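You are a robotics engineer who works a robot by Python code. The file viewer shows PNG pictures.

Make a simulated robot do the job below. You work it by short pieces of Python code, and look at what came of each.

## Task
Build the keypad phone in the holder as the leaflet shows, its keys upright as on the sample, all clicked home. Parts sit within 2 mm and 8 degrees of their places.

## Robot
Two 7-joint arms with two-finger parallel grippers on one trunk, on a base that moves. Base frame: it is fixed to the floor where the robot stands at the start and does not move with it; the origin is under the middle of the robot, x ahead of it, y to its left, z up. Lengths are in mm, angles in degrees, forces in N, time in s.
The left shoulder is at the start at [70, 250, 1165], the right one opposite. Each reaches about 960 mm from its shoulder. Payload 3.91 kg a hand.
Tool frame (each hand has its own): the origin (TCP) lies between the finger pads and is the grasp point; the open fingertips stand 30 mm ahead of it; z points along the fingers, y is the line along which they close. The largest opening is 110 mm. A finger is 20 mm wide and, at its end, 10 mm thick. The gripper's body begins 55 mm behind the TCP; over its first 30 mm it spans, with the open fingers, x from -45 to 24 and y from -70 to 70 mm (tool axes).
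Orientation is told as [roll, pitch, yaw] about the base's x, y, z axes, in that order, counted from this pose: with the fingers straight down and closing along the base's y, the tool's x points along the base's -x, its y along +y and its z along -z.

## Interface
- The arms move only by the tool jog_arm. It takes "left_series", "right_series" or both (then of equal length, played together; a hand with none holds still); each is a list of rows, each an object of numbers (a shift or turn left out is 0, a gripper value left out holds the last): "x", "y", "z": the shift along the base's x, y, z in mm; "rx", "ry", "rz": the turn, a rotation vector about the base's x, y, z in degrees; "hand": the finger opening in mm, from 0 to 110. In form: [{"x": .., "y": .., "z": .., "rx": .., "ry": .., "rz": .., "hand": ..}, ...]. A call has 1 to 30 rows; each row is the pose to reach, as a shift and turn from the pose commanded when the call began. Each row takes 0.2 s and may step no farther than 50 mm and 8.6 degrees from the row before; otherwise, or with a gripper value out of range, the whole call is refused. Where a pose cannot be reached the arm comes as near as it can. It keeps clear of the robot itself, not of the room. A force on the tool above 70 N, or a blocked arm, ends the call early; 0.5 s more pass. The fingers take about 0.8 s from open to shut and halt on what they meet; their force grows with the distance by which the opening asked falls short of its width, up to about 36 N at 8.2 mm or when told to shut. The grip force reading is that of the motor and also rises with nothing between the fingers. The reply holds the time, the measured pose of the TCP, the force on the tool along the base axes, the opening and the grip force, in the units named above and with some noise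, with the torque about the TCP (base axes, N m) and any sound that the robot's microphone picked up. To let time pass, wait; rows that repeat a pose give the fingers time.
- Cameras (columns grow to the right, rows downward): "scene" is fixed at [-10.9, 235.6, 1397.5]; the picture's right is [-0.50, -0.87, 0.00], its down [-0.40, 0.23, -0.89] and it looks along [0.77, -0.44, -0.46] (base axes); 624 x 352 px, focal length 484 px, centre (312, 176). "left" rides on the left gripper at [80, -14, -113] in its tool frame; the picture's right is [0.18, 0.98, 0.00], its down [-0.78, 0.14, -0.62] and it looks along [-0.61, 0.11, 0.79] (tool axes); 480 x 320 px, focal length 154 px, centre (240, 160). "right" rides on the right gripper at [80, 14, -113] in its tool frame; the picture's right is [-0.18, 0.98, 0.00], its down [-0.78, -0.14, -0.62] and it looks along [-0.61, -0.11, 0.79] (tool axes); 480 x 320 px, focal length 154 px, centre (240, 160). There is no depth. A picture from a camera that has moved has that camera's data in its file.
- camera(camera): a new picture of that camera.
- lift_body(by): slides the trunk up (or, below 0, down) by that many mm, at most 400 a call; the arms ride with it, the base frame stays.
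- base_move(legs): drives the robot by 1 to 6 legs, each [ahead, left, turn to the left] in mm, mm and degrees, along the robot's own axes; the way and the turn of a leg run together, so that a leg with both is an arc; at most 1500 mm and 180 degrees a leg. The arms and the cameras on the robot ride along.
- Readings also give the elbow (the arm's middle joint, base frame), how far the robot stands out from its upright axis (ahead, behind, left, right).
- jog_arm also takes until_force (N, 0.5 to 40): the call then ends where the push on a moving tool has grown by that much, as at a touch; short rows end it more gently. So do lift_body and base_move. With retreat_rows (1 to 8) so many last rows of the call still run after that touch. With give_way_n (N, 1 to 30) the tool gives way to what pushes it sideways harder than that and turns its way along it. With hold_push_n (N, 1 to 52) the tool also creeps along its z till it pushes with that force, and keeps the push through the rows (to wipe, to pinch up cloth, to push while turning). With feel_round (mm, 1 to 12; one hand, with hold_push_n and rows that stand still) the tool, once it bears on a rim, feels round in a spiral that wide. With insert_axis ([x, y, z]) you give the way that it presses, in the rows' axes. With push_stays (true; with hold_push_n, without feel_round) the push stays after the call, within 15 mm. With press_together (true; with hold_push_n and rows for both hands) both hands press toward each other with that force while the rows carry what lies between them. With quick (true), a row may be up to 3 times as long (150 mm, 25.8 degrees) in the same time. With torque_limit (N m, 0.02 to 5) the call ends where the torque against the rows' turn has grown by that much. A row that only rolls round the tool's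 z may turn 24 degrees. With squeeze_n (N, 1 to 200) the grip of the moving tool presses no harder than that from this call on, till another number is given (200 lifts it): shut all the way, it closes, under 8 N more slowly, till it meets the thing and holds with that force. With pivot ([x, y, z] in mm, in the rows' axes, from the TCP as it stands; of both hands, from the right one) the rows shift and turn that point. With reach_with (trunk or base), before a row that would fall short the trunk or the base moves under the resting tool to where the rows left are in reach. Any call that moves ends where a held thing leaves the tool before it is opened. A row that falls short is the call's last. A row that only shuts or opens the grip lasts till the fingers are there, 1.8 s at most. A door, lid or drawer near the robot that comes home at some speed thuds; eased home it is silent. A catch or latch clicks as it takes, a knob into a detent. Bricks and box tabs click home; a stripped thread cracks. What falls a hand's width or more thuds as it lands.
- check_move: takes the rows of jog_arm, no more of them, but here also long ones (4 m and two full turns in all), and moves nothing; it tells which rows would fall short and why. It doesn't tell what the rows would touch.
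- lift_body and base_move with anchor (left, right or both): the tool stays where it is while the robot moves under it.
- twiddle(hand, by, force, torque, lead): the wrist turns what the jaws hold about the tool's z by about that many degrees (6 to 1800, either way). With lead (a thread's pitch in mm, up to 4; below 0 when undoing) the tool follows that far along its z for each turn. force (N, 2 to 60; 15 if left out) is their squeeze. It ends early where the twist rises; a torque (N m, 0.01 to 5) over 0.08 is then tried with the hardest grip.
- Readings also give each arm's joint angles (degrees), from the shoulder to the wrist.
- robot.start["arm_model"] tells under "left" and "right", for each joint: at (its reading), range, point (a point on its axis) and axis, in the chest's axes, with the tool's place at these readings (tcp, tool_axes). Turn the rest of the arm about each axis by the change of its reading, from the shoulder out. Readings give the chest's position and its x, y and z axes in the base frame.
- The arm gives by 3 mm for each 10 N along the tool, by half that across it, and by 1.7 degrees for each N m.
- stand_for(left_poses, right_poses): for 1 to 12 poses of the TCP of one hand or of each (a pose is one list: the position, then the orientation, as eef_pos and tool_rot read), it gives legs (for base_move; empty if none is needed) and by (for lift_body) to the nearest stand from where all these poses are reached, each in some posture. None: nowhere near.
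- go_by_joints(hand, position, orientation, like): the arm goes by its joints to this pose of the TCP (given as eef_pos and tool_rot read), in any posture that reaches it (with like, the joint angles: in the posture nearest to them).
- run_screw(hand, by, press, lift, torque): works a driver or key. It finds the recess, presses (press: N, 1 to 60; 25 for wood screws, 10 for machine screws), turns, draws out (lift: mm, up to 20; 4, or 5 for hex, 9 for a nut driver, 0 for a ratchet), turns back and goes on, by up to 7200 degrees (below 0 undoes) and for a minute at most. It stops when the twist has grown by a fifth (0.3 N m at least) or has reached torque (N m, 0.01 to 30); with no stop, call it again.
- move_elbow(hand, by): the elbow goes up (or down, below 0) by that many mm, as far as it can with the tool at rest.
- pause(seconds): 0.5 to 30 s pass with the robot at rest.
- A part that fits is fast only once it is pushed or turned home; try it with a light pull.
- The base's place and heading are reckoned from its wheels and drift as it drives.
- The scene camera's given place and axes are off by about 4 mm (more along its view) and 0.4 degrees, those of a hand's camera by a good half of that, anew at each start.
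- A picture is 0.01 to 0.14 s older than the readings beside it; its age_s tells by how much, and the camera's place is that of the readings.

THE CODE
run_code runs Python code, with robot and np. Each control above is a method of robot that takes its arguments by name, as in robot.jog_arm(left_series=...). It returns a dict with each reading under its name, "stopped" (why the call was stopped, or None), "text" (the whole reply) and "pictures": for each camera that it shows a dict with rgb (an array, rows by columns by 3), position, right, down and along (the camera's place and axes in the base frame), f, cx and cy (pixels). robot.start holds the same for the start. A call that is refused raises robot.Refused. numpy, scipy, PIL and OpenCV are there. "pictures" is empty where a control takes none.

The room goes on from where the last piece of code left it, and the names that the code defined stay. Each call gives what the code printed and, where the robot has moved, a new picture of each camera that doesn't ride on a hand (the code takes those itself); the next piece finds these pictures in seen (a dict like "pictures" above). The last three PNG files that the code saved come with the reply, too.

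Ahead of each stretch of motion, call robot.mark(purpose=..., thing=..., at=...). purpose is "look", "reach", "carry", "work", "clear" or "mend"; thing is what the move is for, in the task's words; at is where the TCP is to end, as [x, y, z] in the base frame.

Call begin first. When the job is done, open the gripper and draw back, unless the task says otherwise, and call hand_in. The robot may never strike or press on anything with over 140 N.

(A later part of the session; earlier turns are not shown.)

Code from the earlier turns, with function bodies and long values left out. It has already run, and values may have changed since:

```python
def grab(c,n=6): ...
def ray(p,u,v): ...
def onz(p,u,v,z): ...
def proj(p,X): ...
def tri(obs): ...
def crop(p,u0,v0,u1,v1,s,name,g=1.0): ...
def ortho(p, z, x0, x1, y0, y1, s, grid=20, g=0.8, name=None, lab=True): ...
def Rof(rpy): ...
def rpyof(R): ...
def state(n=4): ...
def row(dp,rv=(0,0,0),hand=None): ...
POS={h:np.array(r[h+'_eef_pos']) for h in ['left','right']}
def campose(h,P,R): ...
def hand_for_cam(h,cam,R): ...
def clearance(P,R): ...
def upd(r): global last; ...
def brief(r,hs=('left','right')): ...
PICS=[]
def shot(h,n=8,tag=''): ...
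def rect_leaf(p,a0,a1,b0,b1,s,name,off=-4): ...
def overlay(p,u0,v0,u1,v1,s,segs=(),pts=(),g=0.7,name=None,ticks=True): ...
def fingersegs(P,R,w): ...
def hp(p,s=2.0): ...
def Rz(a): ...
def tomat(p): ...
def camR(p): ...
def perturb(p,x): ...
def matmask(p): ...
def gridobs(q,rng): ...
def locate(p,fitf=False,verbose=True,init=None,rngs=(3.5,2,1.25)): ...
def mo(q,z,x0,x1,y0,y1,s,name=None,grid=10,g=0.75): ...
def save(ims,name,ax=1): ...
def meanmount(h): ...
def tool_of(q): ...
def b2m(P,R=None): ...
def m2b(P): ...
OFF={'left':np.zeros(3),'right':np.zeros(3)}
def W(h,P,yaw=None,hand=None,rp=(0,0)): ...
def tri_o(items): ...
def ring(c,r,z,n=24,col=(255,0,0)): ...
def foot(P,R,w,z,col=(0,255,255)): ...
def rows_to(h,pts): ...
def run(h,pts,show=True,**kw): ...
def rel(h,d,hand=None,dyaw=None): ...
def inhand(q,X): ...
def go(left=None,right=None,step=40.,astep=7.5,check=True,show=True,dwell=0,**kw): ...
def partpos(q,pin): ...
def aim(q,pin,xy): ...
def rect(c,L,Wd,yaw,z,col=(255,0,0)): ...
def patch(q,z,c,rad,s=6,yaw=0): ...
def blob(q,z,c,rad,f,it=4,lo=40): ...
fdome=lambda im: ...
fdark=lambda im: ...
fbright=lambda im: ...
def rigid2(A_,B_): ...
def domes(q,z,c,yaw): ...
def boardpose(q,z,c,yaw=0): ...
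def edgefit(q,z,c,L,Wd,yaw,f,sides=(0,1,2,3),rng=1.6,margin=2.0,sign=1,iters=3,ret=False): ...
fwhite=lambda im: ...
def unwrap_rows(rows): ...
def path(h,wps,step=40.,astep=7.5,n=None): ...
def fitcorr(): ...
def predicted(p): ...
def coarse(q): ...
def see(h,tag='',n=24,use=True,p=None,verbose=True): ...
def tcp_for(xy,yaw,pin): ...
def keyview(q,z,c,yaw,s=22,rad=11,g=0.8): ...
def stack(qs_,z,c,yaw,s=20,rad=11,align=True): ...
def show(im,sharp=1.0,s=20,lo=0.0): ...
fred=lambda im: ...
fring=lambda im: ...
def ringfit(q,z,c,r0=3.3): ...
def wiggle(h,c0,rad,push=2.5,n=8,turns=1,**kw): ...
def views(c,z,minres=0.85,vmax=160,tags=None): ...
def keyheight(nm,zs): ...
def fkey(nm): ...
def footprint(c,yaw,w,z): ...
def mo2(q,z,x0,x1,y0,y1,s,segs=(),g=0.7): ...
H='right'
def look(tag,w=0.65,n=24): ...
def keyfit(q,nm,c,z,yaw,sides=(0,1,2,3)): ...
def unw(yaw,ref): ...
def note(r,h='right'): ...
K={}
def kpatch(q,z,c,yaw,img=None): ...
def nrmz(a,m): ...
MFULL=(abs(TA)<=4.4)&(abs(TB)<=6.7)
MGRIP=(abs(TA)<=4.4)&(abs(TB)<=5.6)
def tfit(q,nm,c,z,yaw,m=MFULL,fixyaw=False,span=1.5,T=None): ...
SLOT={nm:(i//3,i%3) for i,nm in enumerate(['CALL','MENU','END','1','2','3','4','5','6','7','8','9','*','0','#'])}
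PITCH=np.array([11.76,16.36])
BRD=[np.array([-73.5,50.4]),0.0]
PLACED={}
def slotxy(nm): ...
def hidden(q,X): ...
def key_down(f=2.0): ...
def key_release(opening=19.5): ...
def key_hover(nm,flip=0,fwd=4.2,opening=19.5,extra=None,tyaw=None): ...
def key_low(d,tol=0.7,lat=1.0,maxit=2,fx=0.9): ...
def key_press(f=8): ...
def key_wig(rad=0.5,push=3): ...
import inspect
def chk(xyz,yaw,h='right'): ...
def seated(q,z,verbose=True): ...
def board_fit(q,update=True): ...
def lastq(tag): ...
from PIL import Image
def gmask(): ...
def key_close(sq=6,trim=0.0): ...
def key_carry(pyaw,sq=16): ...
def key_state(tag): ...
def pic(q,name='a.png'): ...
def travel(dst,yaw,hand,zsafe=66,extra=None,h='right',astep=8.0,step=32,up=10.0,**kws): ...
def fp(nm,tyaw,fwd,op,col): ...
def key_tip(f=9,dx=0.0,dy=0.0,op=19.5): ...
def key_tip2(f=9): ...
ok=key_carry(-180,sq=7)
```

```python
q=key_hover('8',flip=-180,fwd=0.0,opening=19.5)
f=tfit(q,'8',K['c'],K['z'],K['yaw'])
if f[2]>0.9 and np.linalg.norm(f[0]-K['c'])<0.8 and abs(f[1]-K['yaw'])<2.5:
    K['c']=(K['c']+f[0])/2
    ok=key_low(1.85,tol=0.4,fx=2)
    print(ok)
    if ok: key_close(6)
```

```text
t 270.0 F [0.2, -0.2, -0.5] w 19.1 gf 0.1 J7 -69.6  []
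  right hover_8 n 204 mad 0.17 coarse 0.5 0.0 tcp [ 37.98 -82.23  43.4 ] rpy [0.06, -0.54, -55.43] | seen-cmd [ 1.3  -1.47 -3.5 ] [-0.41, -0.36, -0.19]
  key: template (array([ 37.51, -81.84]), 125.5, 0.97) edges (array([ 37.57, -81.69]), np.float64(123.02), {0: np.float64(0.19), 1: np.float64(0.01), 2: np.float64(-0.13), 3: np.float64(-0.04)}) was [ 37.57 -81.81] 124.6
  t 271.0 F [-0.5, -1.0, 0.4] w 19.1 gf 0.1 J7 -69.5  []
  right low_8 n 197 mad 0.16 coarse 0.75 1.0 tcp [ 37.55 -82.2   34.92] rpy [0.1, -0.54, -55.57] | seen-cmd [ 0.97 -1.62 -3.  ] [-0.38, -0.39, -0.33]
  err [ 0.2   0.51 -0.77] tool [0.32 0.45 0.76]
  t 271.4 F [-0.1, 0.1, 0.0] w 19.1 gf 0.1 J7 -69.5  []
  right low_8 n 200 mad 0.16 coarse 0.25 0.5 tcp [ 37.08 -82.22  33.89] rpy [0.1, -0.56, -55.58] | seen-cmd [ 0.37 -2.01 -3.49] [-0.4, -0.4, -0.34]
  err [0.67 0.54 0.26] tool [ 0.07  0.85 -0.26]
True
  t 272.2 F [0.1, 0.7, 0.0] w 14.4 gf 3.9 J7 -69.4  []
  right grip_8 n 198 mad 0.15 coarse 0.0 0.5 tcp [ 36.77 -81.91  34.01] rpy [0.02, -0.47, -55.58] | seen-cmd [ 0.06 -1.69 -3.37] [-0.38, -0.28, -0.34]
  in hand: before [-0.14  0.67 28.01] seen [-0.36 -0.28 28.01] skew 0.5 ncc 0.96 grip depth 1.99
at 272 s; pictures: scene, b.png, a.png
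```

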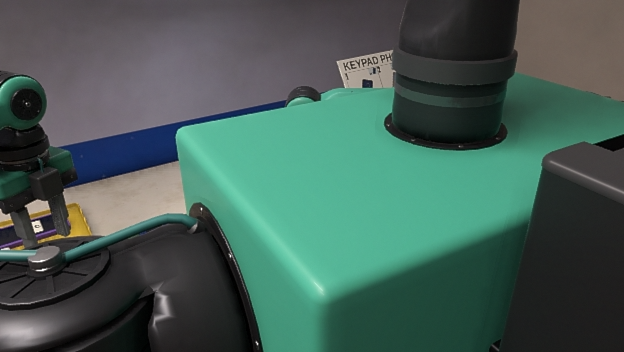

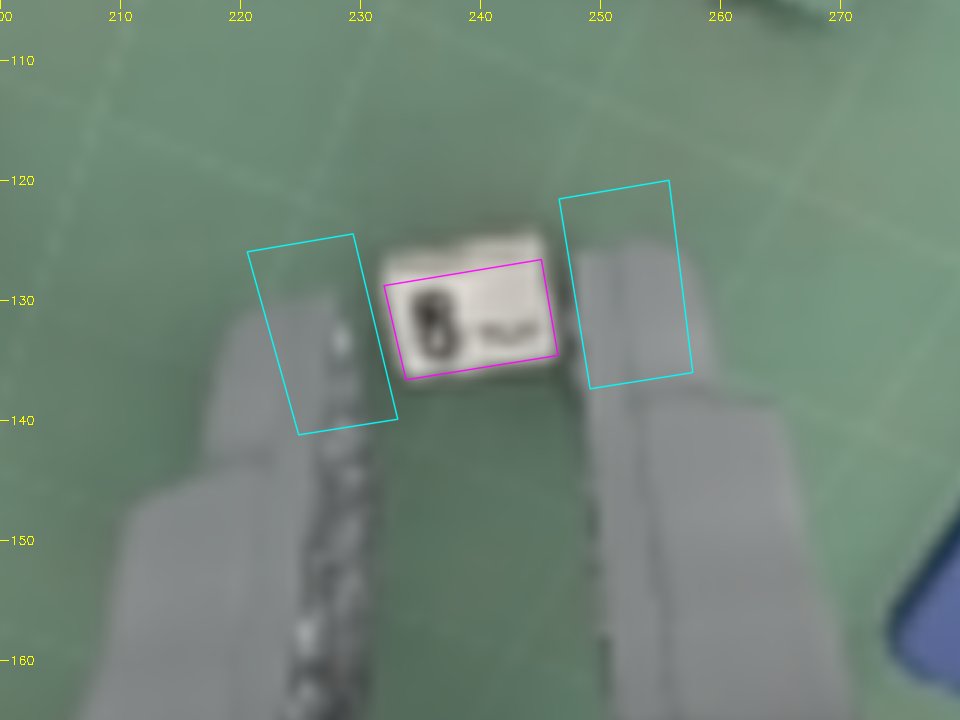

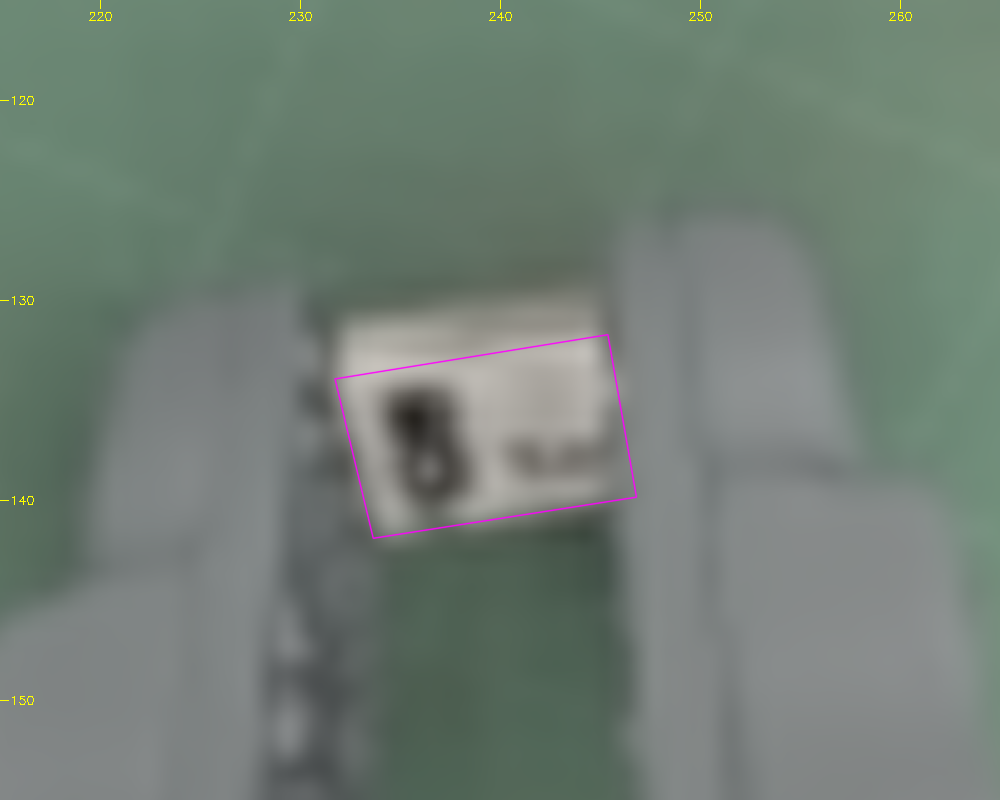

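```python
ok=key_carry(-180,sq=10)
print(ok)
if ok: key_down()
```

```text
t 276.7 F [-0.4, -0.8, -0.3] w 14.1 gf 9.4 J7 81.6  []
  right over_8 n 239 mad 0.15 coarse -0.25 0.0 tcp [-84.57  50.97  62.39] rpy [0.03, -0.3, 179.87] | seen-cmd [ 0.63 -0.07 -4.61] [-0.03, 0.3, -0.13]
  board from 6 keys [-73.78  49.6 ] spread [0.04 0.1 ]
  key [-85.07  51.23  34.38] in hand now [-0.23 -0.24 28.01] skew 1.7 ncc 0.95 pocket [-85.54  49.54]
True
  t 279.0 F [-1.3, -0.2, 0.0] w 14.1 gf 9.9 J7 80.7 stopped in row 9 (right hand): the force on the tool changed by as much as  []
  right down_8 n 234 mad 0.15 coarse 0.75 -0.75 tcp [-84.72  48.48  55.95] rpy [0.28, -0.5, -179.62] | seen-cmd [ 0.95 -1.18 -3.81] [-0.28, 0.5, -0.09]
  board from 6 keys [-73.65  48.94] spread [0.14 0.14]
  key above seat 2.34 to go [-0.15  0.24] in hand now [-0.32 -0.27 28.01] skew 0.3 ncc 0.96 tips z 25.95
at 279 s; pictures: scene, a.png
```

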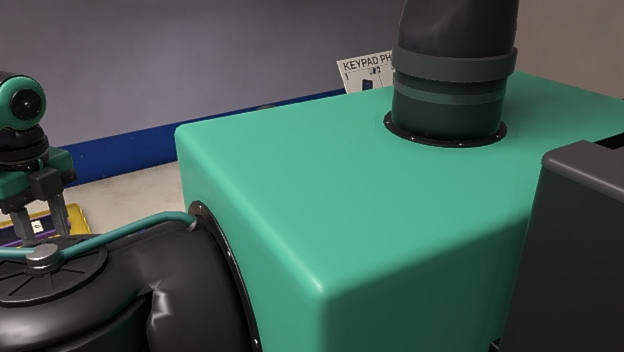

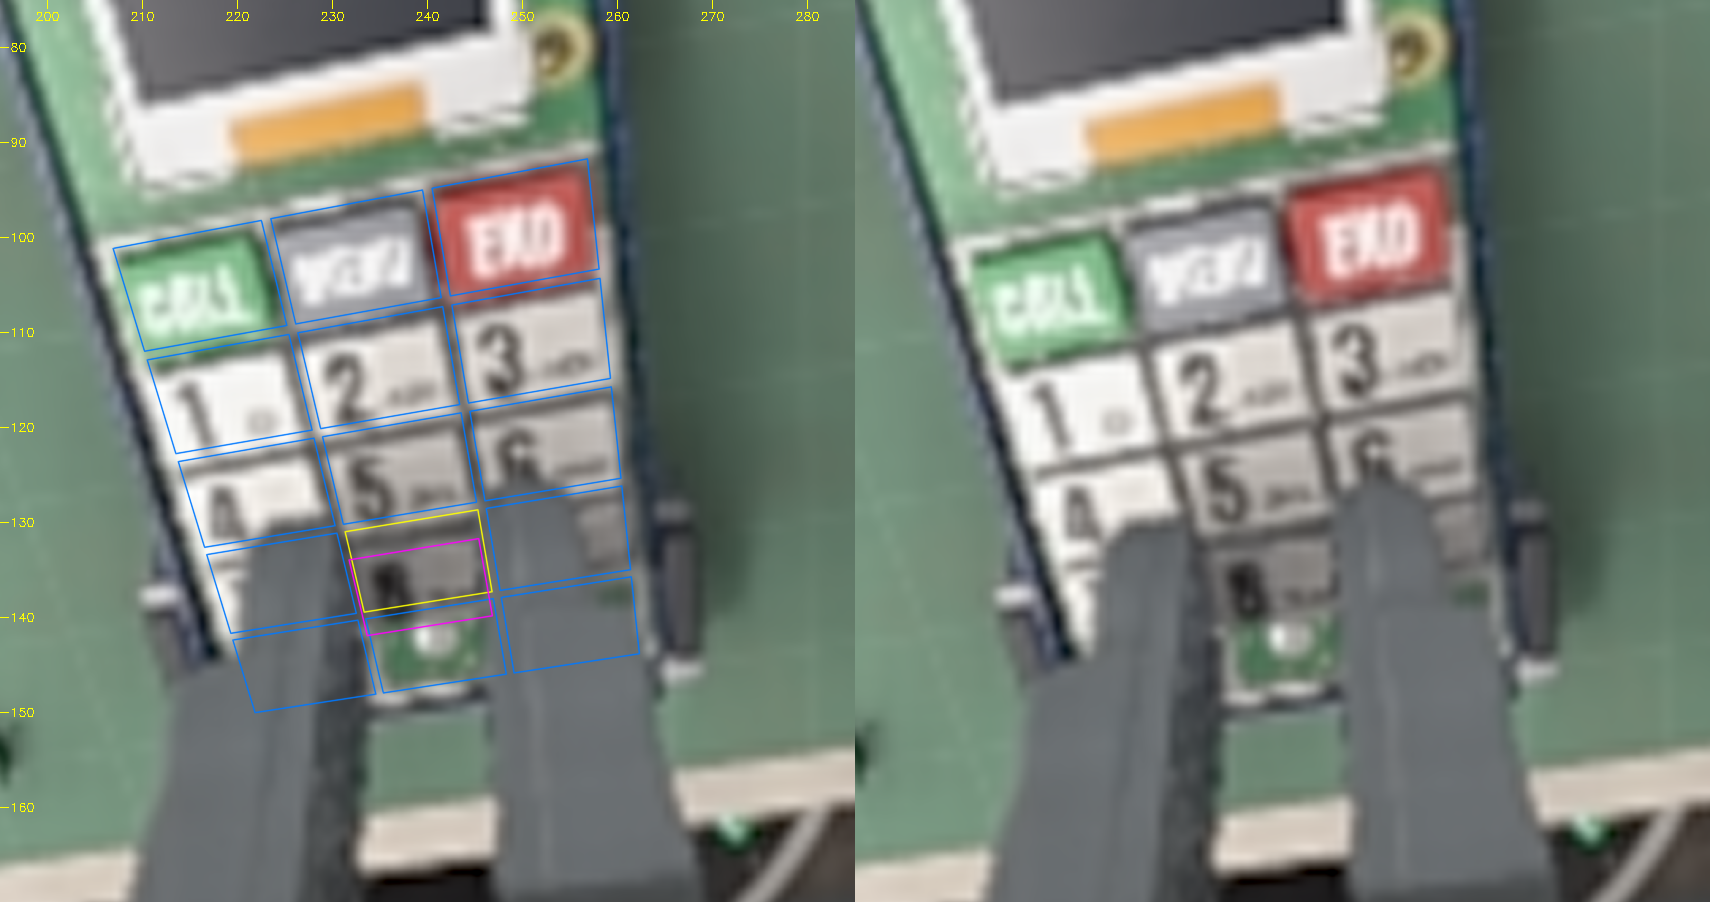

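```python
print(key_tip(9,dx=0))
```

```text
t 279.8 F [0.4, -0.9, 0.3] w 18.9 gf 0.0 J7 80.9  []
  right free_8 n 242 mad 0.16 coarse 0.25 -0.75 tcp [-85.07  48.75  61.1 ] rpy [0.3, -0.57, -179.62] | seen-cmd [ 0.6  -0.91 -4.16] [-0.3, 0.56, -0.08]
  board from 7 keys [-73.61  48.94] spread [0.15 0.1 ]
  free key off pocket [-0.34 -0.29] yaw 0.8 ncc 0.96
  t 280.8 F [0.1, -0.4, -0.5] w 0.0 gf 24.5 J7 80.8  []
  t 283.2 F [-0.3, -0.2, 0.5] w 0.0 gf 24.7 J7 80.7 stopped in row 9 (right hand): the force on the tool changed by as much as  ['heard: snap']
  right tip1_8 n 236 mad 0.17 coarse -0.25 0.25 tcp [-85.76  47.53  56.83] rpy [0.07, -0.39, -179.59] | seen-cmd [-0.1  -2.13 -4.33] [-0.07, 0.39, -0.06]
  tips z 26.83
True
at 283 s; pictures: scene, a.png
```

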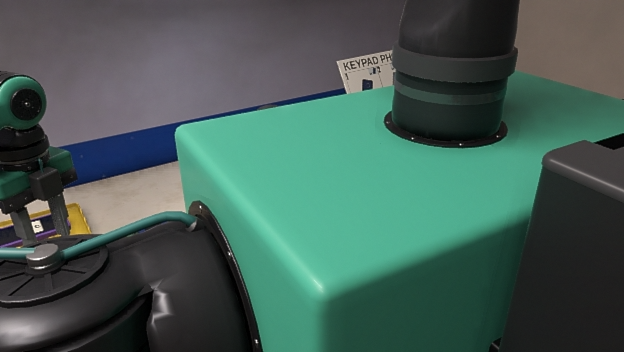

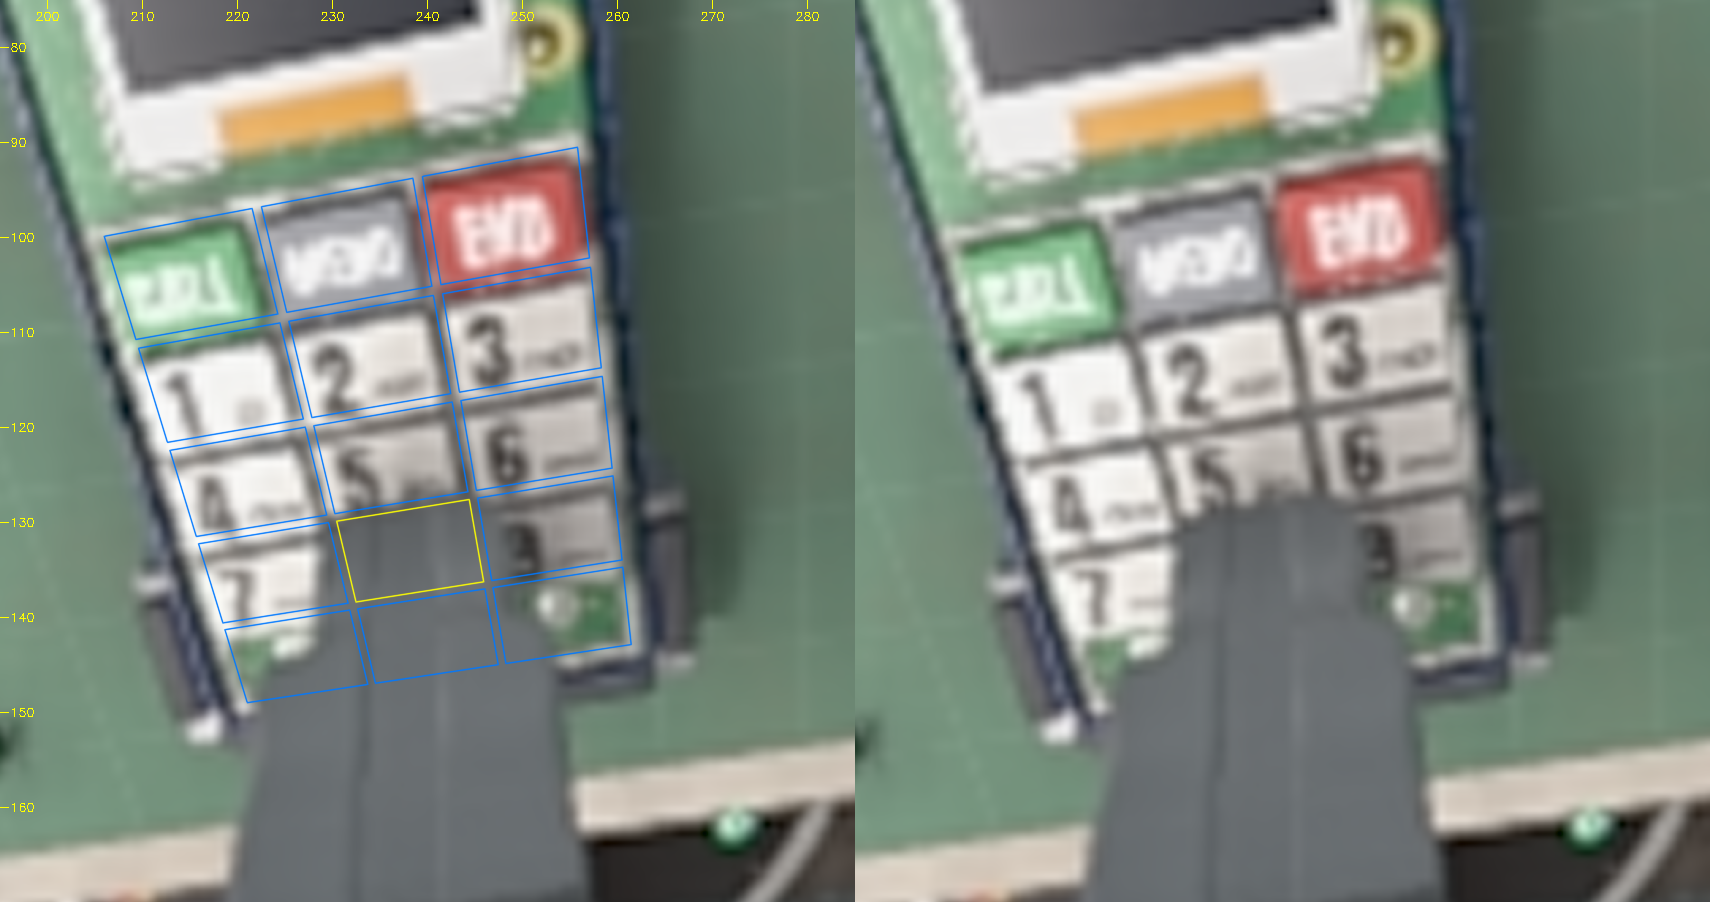

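```python
def board_fit(q,update=True):
    s=seated(q,25.6,False)
    if len(s)>=5:
        A_=np.array([[(2-SLOT[n][0])*PITCH[0],(1-SLOT[n][1])*PITCH[1]] for n in s]);B_=np.array([s[n] for n in s]); t,th,res=rigid2(A_,B_)
        print('  board from',len(s),'keys',t.round(2),'yaw %.2f'%th,'res %.2f'%res.std())
        if update: BRD[0],BRD[1]=t,th
        return t,th
    if len(s)>=2:
        d=np.array([s[n]-slotxy(n) for n in s]); t=BRD[0]+d.mean(0)
        print('  board from',len(s),'keys',t.round(2),'spread',d.std(0).round(2))
        if update: BRD[0]=t
        return t,BRD[1]
    print('  board: kept'); return None
for tg in('over_7','free_7','over_9','free_9','over_8','free_8','tip1_8'): print(tg,end='');board_fit(lastq(tg),tg=='tip1_8')
q=key_hover('#',flip=-180,fwd=-4.5,opening=19.5)
f=tfit(q,'#',K['c'],K['z'],K['yaw'])
if f[2]>0.9 and np.linalg.norm(f[0]-K['c'])<0.8 and abs(f[1]-K['yaw'])<2.5:
    K['c']=(K['c']+f[0])/2
    ok=key_low(2.4,tol=0.6)
    print(ok)
    if ok: key_close(6,trim=0.3)
```

```text
over_7  board from 9 keys [-72.95  49.81] yaw -0.16 res 0.11
free_7  board from 9 keys [-73.64  49.42] yaw 0.04 res 0.10
over_9  board from 8 keys [-73.98  49.43] yaw 0.14 res 0.08
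free_9  board from 9 keys [-73.56  49.78] yaw -0.26 res 0.20
over_8  board from 6 keys [-73.77  49.58] yaw 0.30 res 0.08
free_8  board from 8 keys [-73.72  48.81] yaw 0.82 res 0.20
tip1_8  board from 6 keys [-73.86  49.15] yaw 0.59 res 0.08
  t 285.3 F [-1.2, -0.1, -0.2] w 19.5 gf 0.1 J7 79.2  []
  right hover_# n 233 mad 0.15 coarse 1.0 -0.25 tcp [-45.44 119.54  50.14] rpy [0.0, -0.4, -179.13] | seen-cmd [ 1.18 -1.86 -4.09] [-0.01, 0.4, -0.35]
  key: template (array([-41.86, 120.21]), -0.4, 0.94) edges (array([-41.63, 120.22]), np.float64(0.1), {0: np.float64(0.67), 1: np.float64(-0.0), 2: np.float64(-0.19), 3: np.float64(0.03)}) was [-41.84 120.26] 1.0
  t 286.2 F [0.4, 0.0, -0.7] w 19.5 gf 0.1 J7 79.1  []
  right low_# n 219 mad 0.15 coarse 0.25 -1.5 tcp [-46.39 120.7   39.7 ] rpy [-0.01, -0.34, -179.15] | seen-cmd [ 0.56 -0.81 -5.08] [0.0, 0.34, -0.37]
  err [ 0.05 -0.8   0.9 ] tool [ 0.03  0.81 -0.9 ]
  t 286.7 F [0.3, 0.7, 0.2] w 19.5 gf 0.1 J7 79.1  []
  right low_# n 214 mad 0.15 coarse 0.5 0.0 tcp [-46.44 119.85  39.89] rpy [-0.01, -0.32, -179.16] | seen-cmd [ 0.47 -1.1  -5.52] [0.01, 0.32, -0.38]
  err [0.1  0.04 0.71] tool [ 0.1  -0.04 -0.71]
  t 287.2 F [0.4, -0.3, -0.4] w 19.5 gf 0.1 J7 79.1  []
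  right low_# n 220 mad 0.15 coarse 0.5 -1.0 tcp [-45.97 119.74  41.09] rpy [-0.01, -0.35, -179.16] | seen-cmd [ 0.88 -1.24 -4.82] [0.0, 0.35, -0.38]
  err [-0.38  0.15 -0.49] tool [-0.37 -0.16  0.49]
True
  t 288.0 F [-0.1, 0.5, 0.9] w 14.3 gf 5.8 J7 79.0  []
  right grip_# n 218 mad 0.15 coarse 0.75 -1.5 tcp [-45.8  120.36  41.29] rpy [0.11, -0.46, -179.16] | seen-cmd [ 1.15 -0.66 -4.62] [-0.11, 0.45, -0.38]
  in hand: before [ 4.18  0.13 28.25] seen [ 4.52 -0.2  28.25] skew 1.8 ncc 0.94 grip depth 1.75
at 288 s; pictures: scene, b.png, a.png
```

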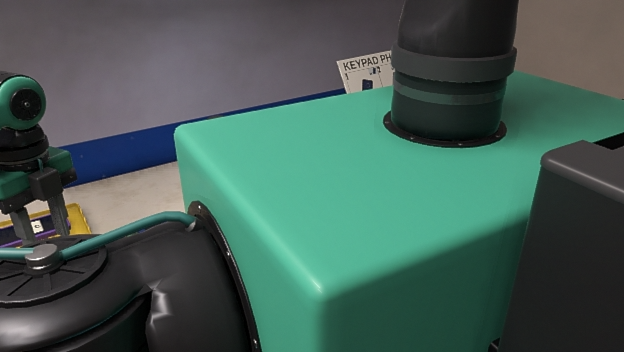

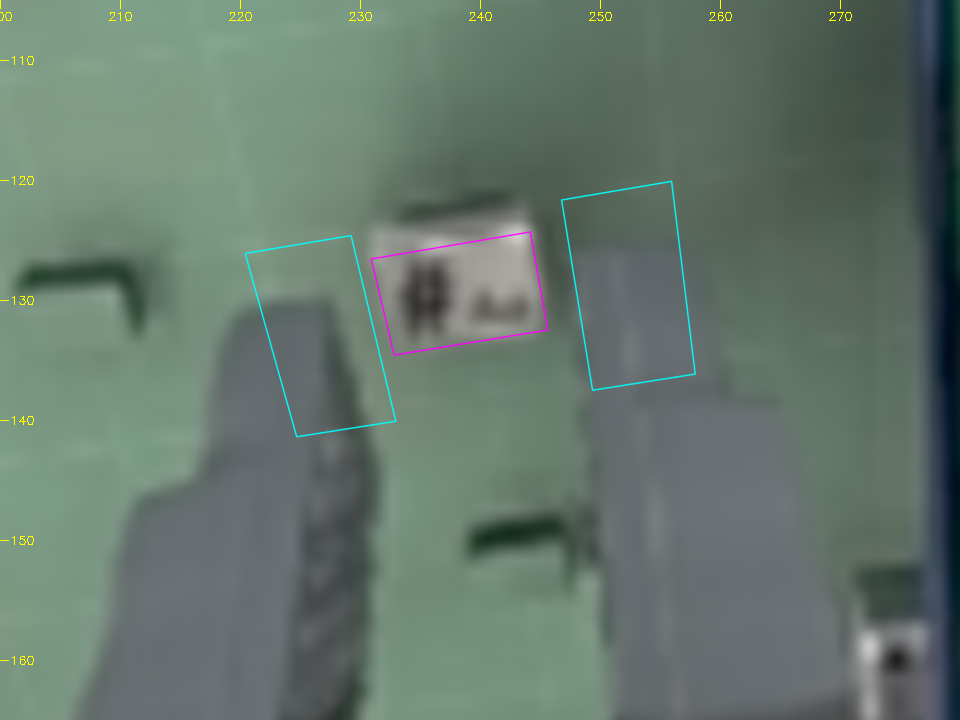

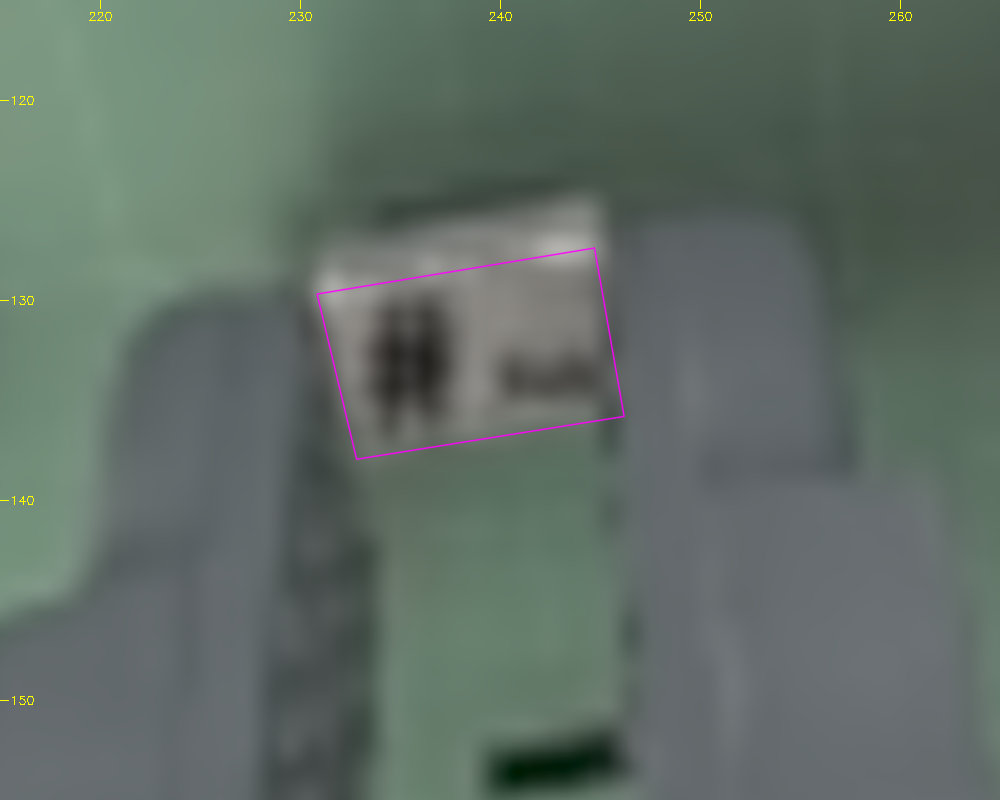

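```python
ok=key_carry(-180)
print(ok); seated(K['qo'],25.6)
if ok: key_down()
```

```text
t 289.8 F [-0.1, 0.3, 0.2] w 13.8 gf 13.4 J7 82.7  []
  right over_# n 229 mad 0.16 coarse 1.5 0.0 tcp [-103.12   32.55   66.11] rpy [0.1, -0.19, 179.9] | seen-cmd [-0.44 -0.73 -2.54] [-0.1, 0.19, -0.1]
  board from 12 keys [-73.87  49.26] yaw 0.51 res 0.09
  key [-98.69  32.69  37.84] in hand now [ 4.39 -0.23 28.25] skew 2.1 ncc 0.94 pocket [-97.24  32.69]
True
    CALL [0.04 0.14] 0.98
    END [ 0.15 -0.01] 0.98
    MENU [ 0.05 -0.09] 0.97
    1 [-0.1 -0. ] 0.97
    3 [-0.01 -0.2 ] 0.97
    2 [ 0.   -0.04] 0.97
    6 [-0.08  0.04] 0.98
    4 [0.07 0.1 ] 0.97
    5 [0.04 0.11] 0.97
    7 [-0.08  0.15] 0.96
    9 [-0.07 -0.17] 0.95
    8 [-0.04 -0.02] 0.97
  t 291.6 F [0.5, -0.2, -0.3] w 13.8 gf 13.4 J7 81.5 stopped in row 6 (right hand): the force on the tool changed by as much as  ['heard: snap']
  right down_# n 229 mad 0.16 coarse 0.5 0.25 tcp [-101.01   32.97   55.32] rpy [0.16, -0.32, -179.59] | seen-cmd [ 0.44 -0.24 -4.24] [-0.17, 0.32, -0.27]
  board from 12 keys [-73.53  49.89] yaw 0.11 res 0.12
  key above seat 1.45 to go [-0.31  0.26] in hand now [ 4.57 -0.2  28.25] skew 1.7 ncc 0.93 tips z 25.32
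at 292 s; pictures: scene, a.png
```

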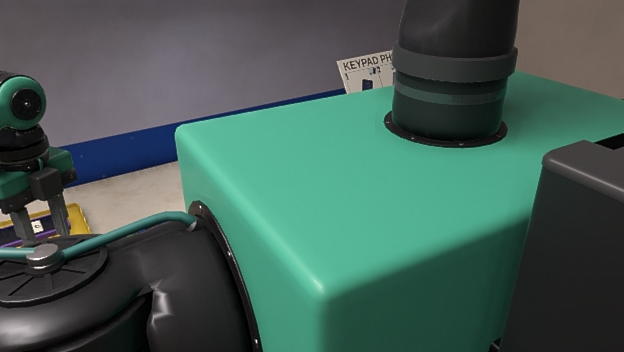

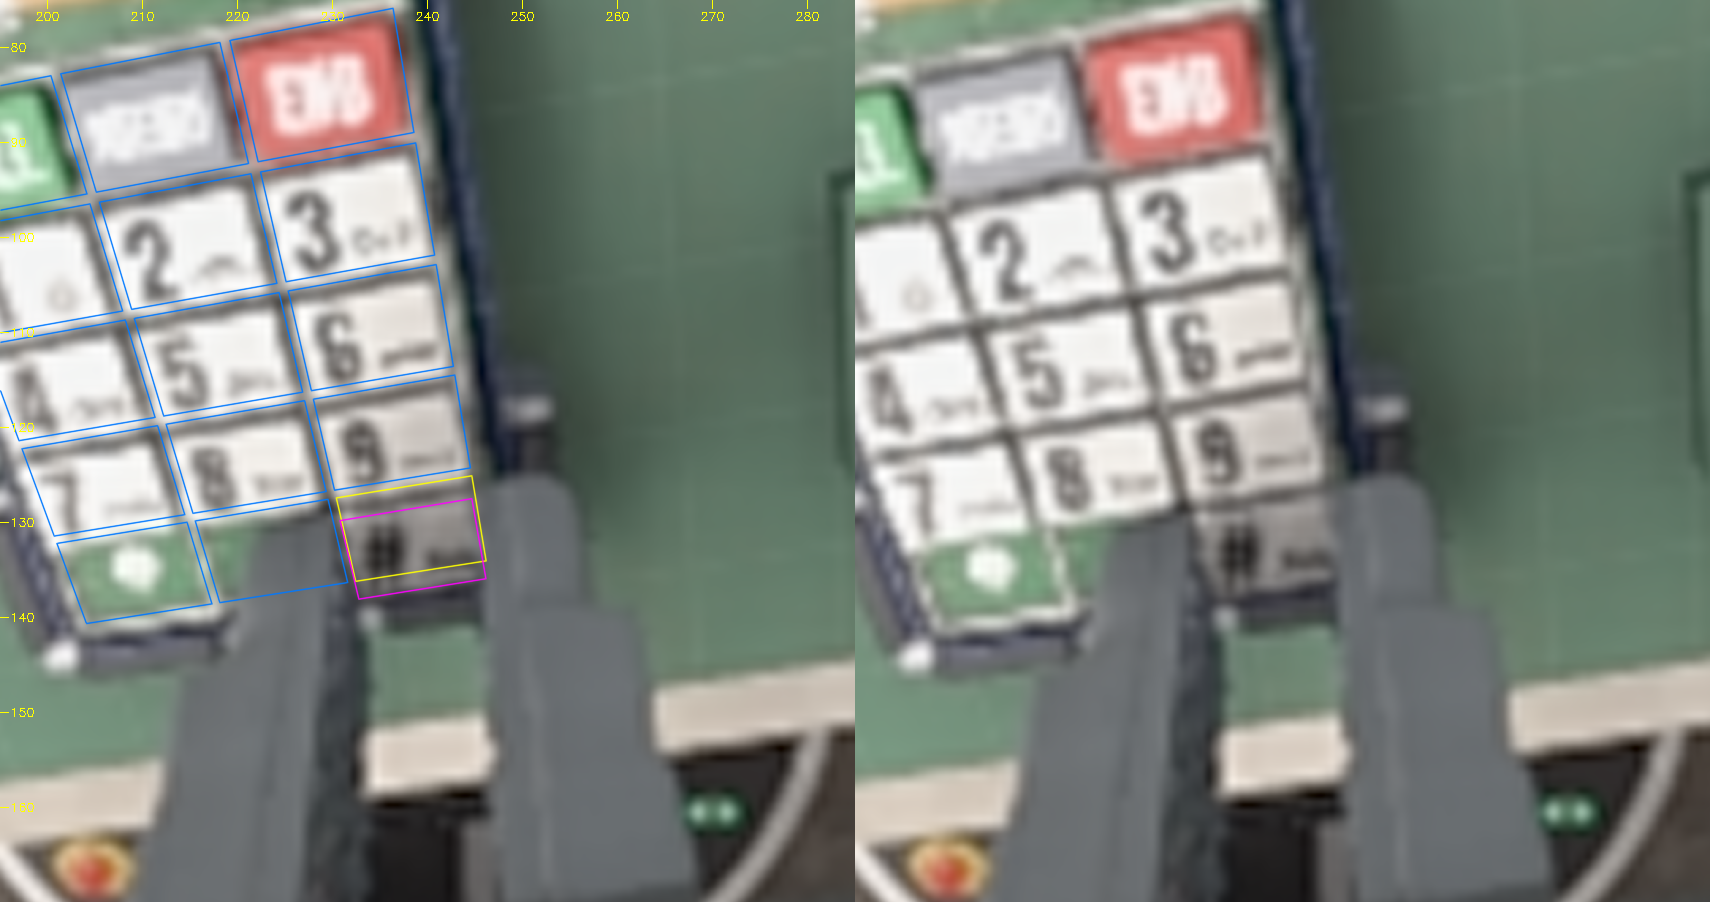

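```python
key_release(); del PLACED['#']
r=run(H,[rel(H,[0,0,7]),rel(H,[0,0,10])],show=False); note(r)
q=look('free_#',0.4); board_fit(q); c=slotxy('#'); 
for m in (MGRIP,MFULL):
    ft=tfit(q,'#',c,25.6,BRD[1],m=m); print('#',(ft[0]-c).round(2),ft[1],ft[2],'ray',((c-q['position'][:2])/(q['position'][2]-25.6)).round(2))
pic(q)
```

```text
t 292.2 F [0.1, -1.4, 0.2] w 19.5 gf 0.2 J7 81.6  []
  t 293.1 F [0.0, -0.1, 0.0] w 19.5 gf 0.0 J7 81.8  []
  right free_# n 234 mad 0.18 coarse 0.75 -0.75 tcp [-99.88  33.85  64.72] rpy [0.2, -0.37, -179.58] | seen-cmd [ 1.56  0.64 -4.84] [-0.2, 0.37, -0.26]
  board from 12 keys [-73.51  49.86] yaw 0.09 res 0.09
# [-0.3  -0.27] 0.5 0.93 ray [-0.5   0.09]
# [-0.29 -0.26] 0.3 0.93 ray [-0.5   0.09]
at 293 s; pictures: scene, a.png
```

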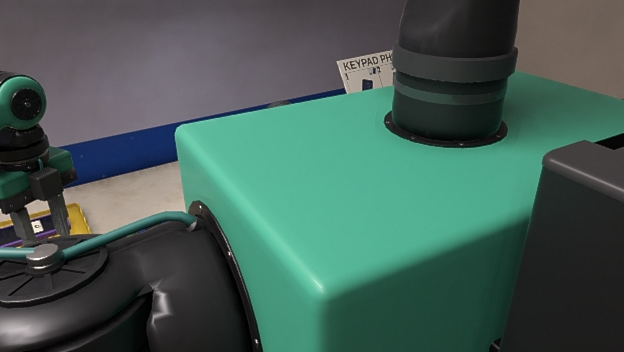

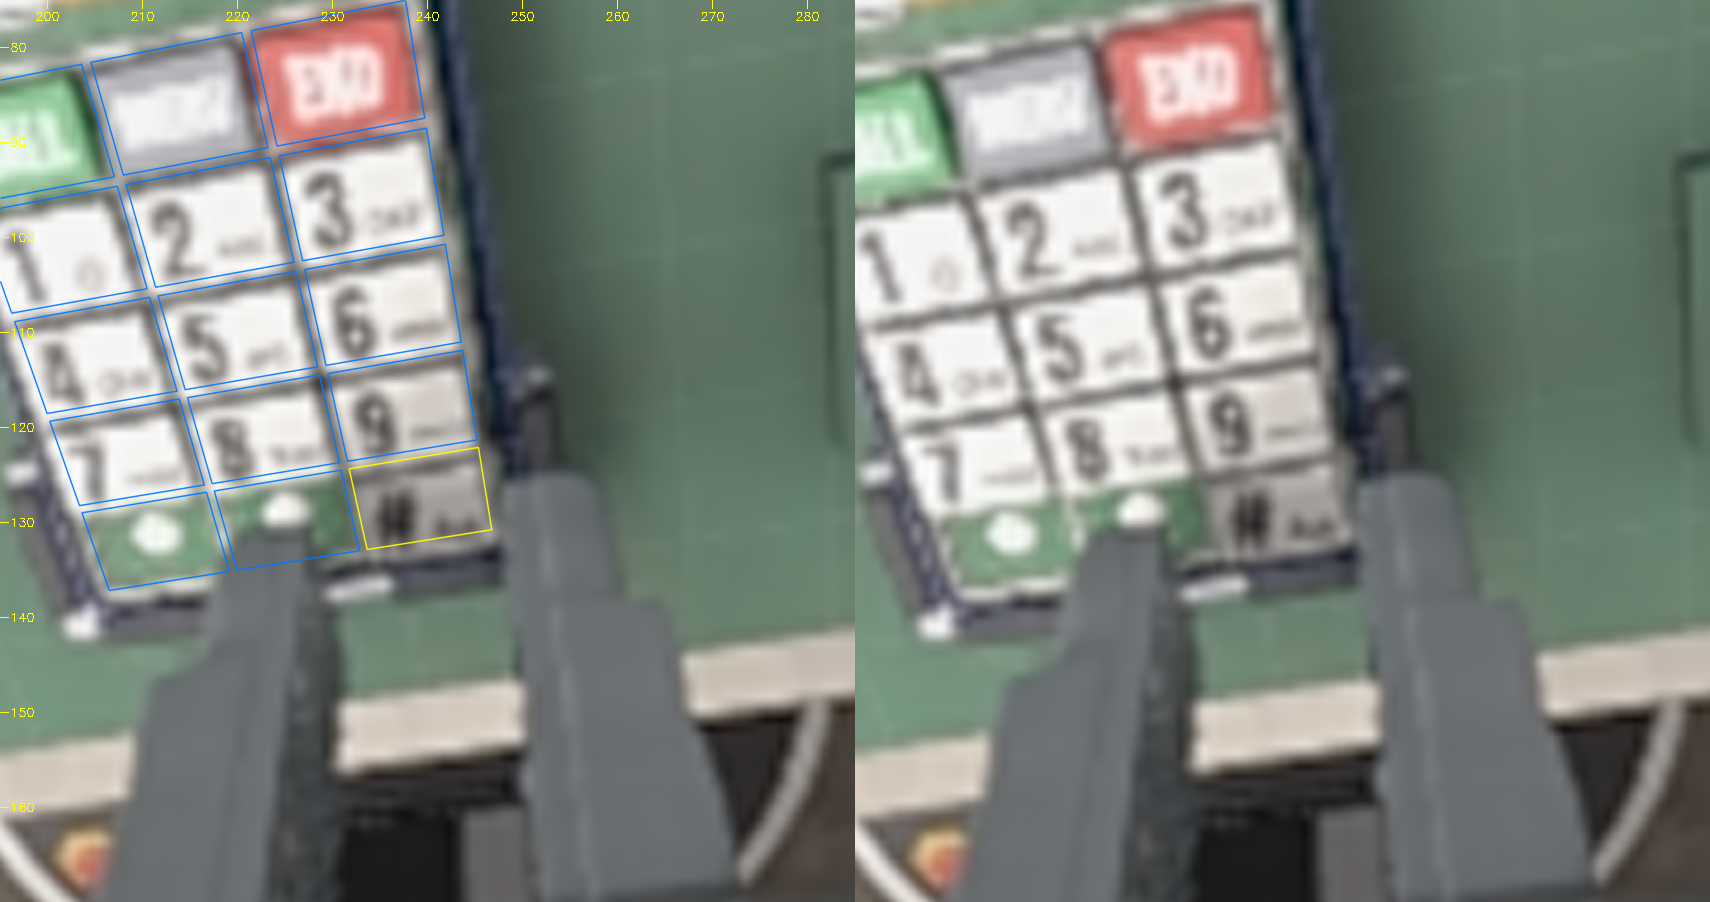

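```python
robot.mark(purpose='work',thing='key #: press home with the fingertips',at=m2b([*slotxy('#'),55.9]).tolist())
r=run(H,[rel(H,[2.5,-0.4,-3],0)],show=False); note(r)
r=run(H,[rel(H,[0,0,-d]) for d in [2,3.2]+list(np.arange(4.2,12,0.9))],until_force=9,show=False); note(r)
q=look('tip1_#',0.5); board_fit(q); pic(q)
```

```text
t 294.1 F [0.5, -0.2, 0.0] w 0.0 gf 0.0 J7 81.3  []
  t 296.9 F [0.2, -0.3, 0.3] w 0.0 gf 0.0 J7 81.1 stopped in row 11 (right hand): the force on the tool changed by as much as ['heard: snap, pop']
  right tip1_# n 232 mad 0.17 coarse 0.75 -1.25 tcp [-97.82  31.92  55.92] rpy [0.31, -0.58, -179.65] | seen-cmd [ 1.12 -0.9  -4.34] [-0.31, 0.58, -0.33]
  board from 10 keys [-73.59  49.77] yaw 0.09 res 0.09
at 297 s; pictures: scene, a.png
```

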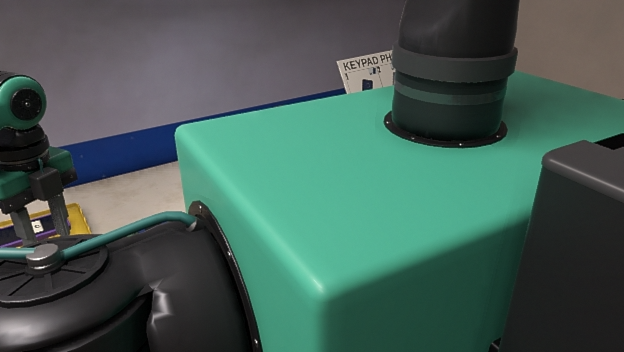

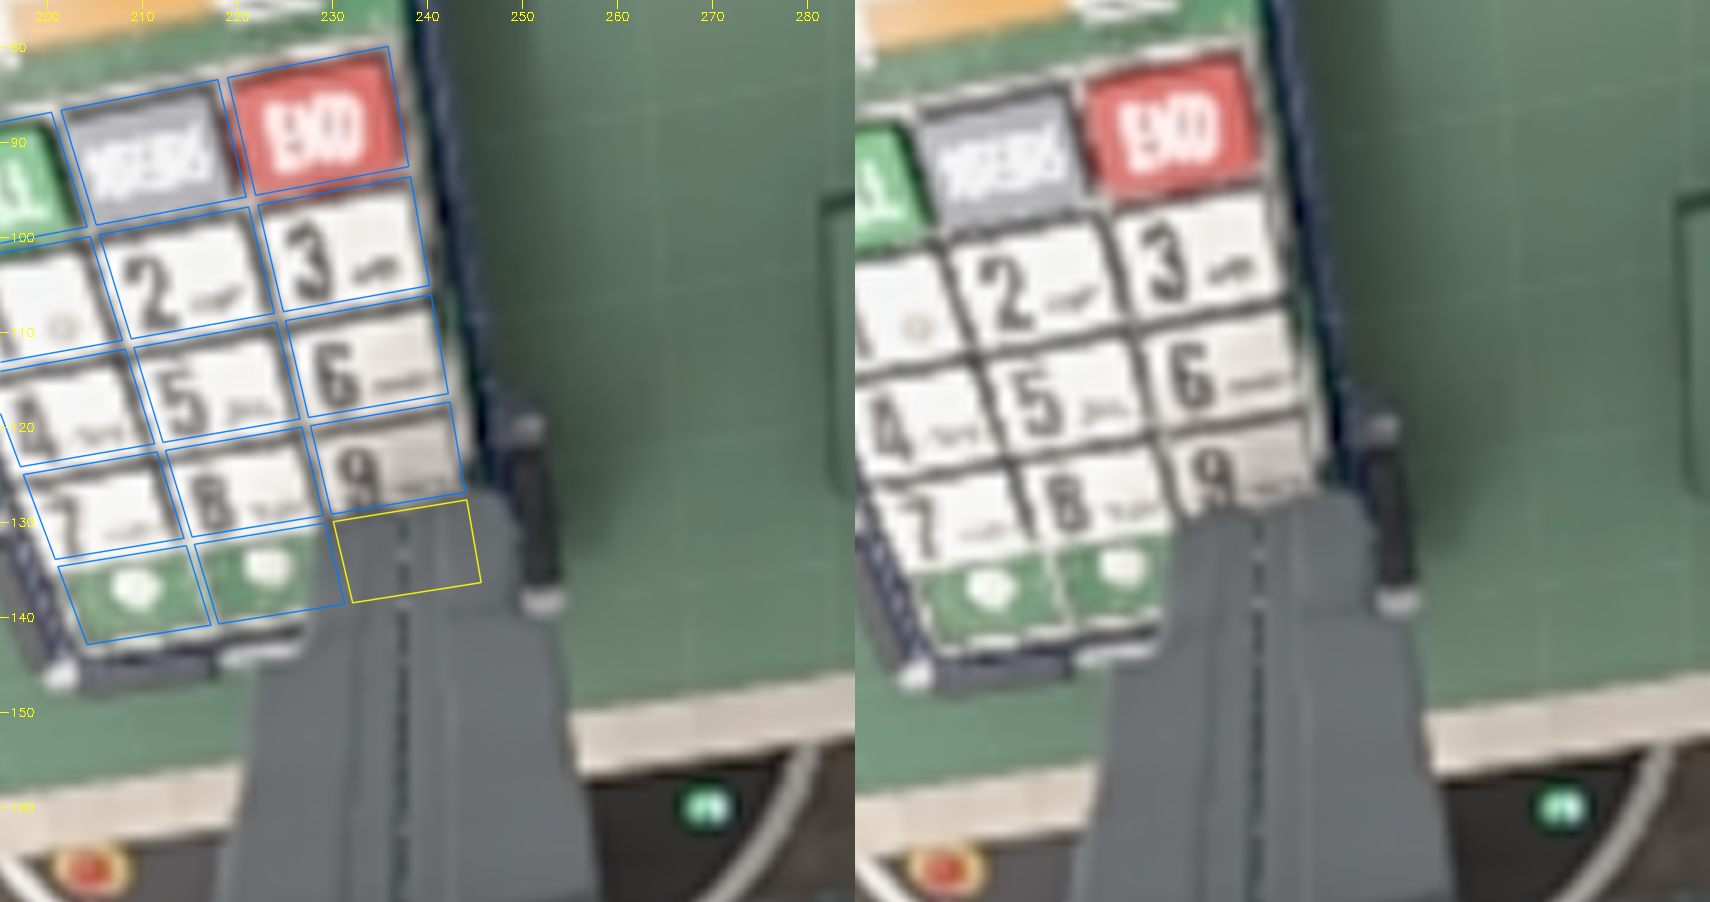

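```python
print(r['text'])
print({k:v for k,v in r.items() if k not in('text','pictures') and not k.startswith('left')})
for p in PICS:
    if 'q' in p and p['tag'].startswith(('board_','bat_')): print(p['tag'],p['q']['TP'].round(2),p['q']['position'].round(0),p['w'])
```

```text
t: 296.9
left_eef_pos: [700.3, 275.8, 1006.7]
left_tool_rot: [-0.3, 0.0, -146.6]
left_ft_force: [0.7, -0.8, -0.2]
left_moment: [0.01, -0.02, 0.03]
left_grip_width: 40.1
left_finger_force: 0.1
left_joint angles: [86.2, 56.1, -81.1, 112.3, 90.0, -96.2, -90.3]
left_elbow: [476.2, 568.4, 1159.9]
right_eef_pos: [622.0, -81.4, 916.3]
right_tool_rot: [0.2, -0.4, -176.6]
right_ft_force: [0.2, -0.3, 0.3]
right_moment: [0.01, -0.02, -0.01]
right_grip_width: 0.0
right_finger_force: 0.0
right_joint angles: [69.4, 31.7, -77.9, 119.2, -104.6, 99.3, 81.1]
right_elbow: [562.5, -444.1, 1057.3]
right joints allow a turn about the tool's z of: [90.0, -250.0]
trunk travel left (down, up): [-608.0, 332.0]
robot x, y, heading: [162.3, -1.5, -0.4]
stands out: [619.0, 290.0, 648.0, 516.0]
chest position: [169.5, 0.2, 1173.0]
chest axes: [[1.0, -0.0012, -0.0037], [0.0012, 1.0, -0.0007], [0.0037, 0.0007, 1.0]]
heard: snap, pop
stopped in row 11 (right hand): the force on the tool changed by as much as was asked; the commanded pose now lies on the row's line, as far along as the tool got
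{'stopped': "stopped in row 11 (right hand): the force on the tool changed by as much as was asked; the commanded pose now lies on the row's line, as far along as the tool got", 't': 296.9, 'right_eef_pos': [622.0, -81.4, 916.3], 'right_tool_rot': [0.2, -0.4, -176.6], 'right_ft_force': [0.2, -0.3, 0.3], 'right_moment': [0.01, -0.02, -0.01], 'right_grip_width': 0.0, 'right_finger_force': 0.0, 'right_joint angles': [69.4, 31.7, -77.9, 119.2, -104.6, 99.3, 81.1], 'right_elbow': [562.5, -444.1, 1057.3], "right joints allow a turn about the tool's z of": [90.0, -250.0], 'trunk travel left (down, up)': [-608.0, 332.0], 'robot x, y, heading': [162.3, -1.5, -0.4], 'stands out': [619.0, 290.0, 648.0, 516.0], 'chest position': [169.5, 0.2, 1173.0], 'chest axes': [[1.0, -0.0012, -0.0037], [0.0012, 1.0, -0.0007], [0.0037, 0.0007, 1.0]], 'heard': 'snap, pop', 'stopped in row 11 (right hand)': "the force on the tool changed by as much as was asked; the commanded pose now lies on the row's line, as far along as the tool got"}
bat_hover [ 39.04 136.89  52.22] [-34. 102. 165.] 56.9
board_view [-61.18 -98.62  78.32] [-142.  -84.  196.] 66.2
bat_touch [ 35.9  137.9   34.55] [-37. 103. 148.] 56.9
bat_grip [ 37.35 139.43  32.27] [-39. 104. 150.] 49.3
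bat_over [-67.8   50.89  57.72] [-83. 133. 175.] 49.2
bat_down [-66.93  49.42  45.75] [-81. 132. 164.] 49.2
bat_pull [-66.84  49.34  46.27] [-81. 132. 164.] 49.2
board_hover [ -64.4  -100.72   45.71] [-145.  -85.  164.] 62.1
board_low [ -66.95 -100.68   35.8 ] [-148.  -85.  153.] 59.3
board_grip [ -66.55 -100.28   37.4 ] [-147.  -85.  155.] 51.3
board_over [-49.8   48.72  57.1 ] [-131.   63.  175.] 51.2
board_over2 [-49.9   50.89  54.66] [-131.   65.  173.] 51.2
board_down [-48.95  50.8   48.45] [-130.   65.  166.] 51.2
board_pull [-49.35  50.64  49.53] [-130.   65.  167.] 51.2
at 297 s; pictures: none, as the robot has not moved
```

```python
robot.mark(purpose='clear',thing='key #',at=(POS[H]+[0,0,18]).tolist())
r=run(H,[rel(H,[0,0,8],5),rel(H,[0,0,18],15)],show=False); note(r)
q=look('free2_#',0.4); board_fit(q); seated(q,25.6); c=slotxy('#')
ft=tfit(q,'#',c,25.6,BRD[1],m=MGRIP); print('#',(ft[0]-c).round(2),ft[1],ft[2],'ray',((c-q['position'][:2])/(q['position'][2]-25.6)).round(2))
pic(q)
ims=[mo2(lastq(tg),19.6,-115,25,15,85,6) for tg in('over_4','over_7','over_#','free2_#')]
Image.fromarray(np.hstack(ims)).save('c.png')
```

```text
t 297.6 F [0.2, -0.9, -0.4] w 15.1 gf 0.0 J7 81.6  []
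  right free2_# n 233 mad 0.17 coarse 0.5 -0.25 tcp [-97.94  31.88  73.32] rpy [0.34, -0.55, -179.61] | seen-cmd [ 1.01 -0.93 -4.94] [-0.35, 0.54, -0.29]
  board from 12 keys [-73.64  49.72] yaw 0.11 res 0.09
    CALL [0.05 0.11] 0.97
    END [0.14 0.04] 0.99
    MENU [ 0.07 -0.08] 0.97
    1 [-0.09  0.02] 0.96
    3 [ 0.02 -0.18] 0.97
    2 [ 0.01 -0.07] 0.97
    6 [-0.07  0.03] 0.96
    4 [0.07 0.07] 0.96
    5 [0.07 0.07] 0.96
    7 [-0.06  0.16] 0.95
    9 [-0.08 -0.21] 0.95
    8 [-0.1   0.05] 0.96
# [-0.06 -0.1 ] 2.7 0.94 ray [-0.49  0.09]
at 298 s; pictures: scene, a.png, c.png
```

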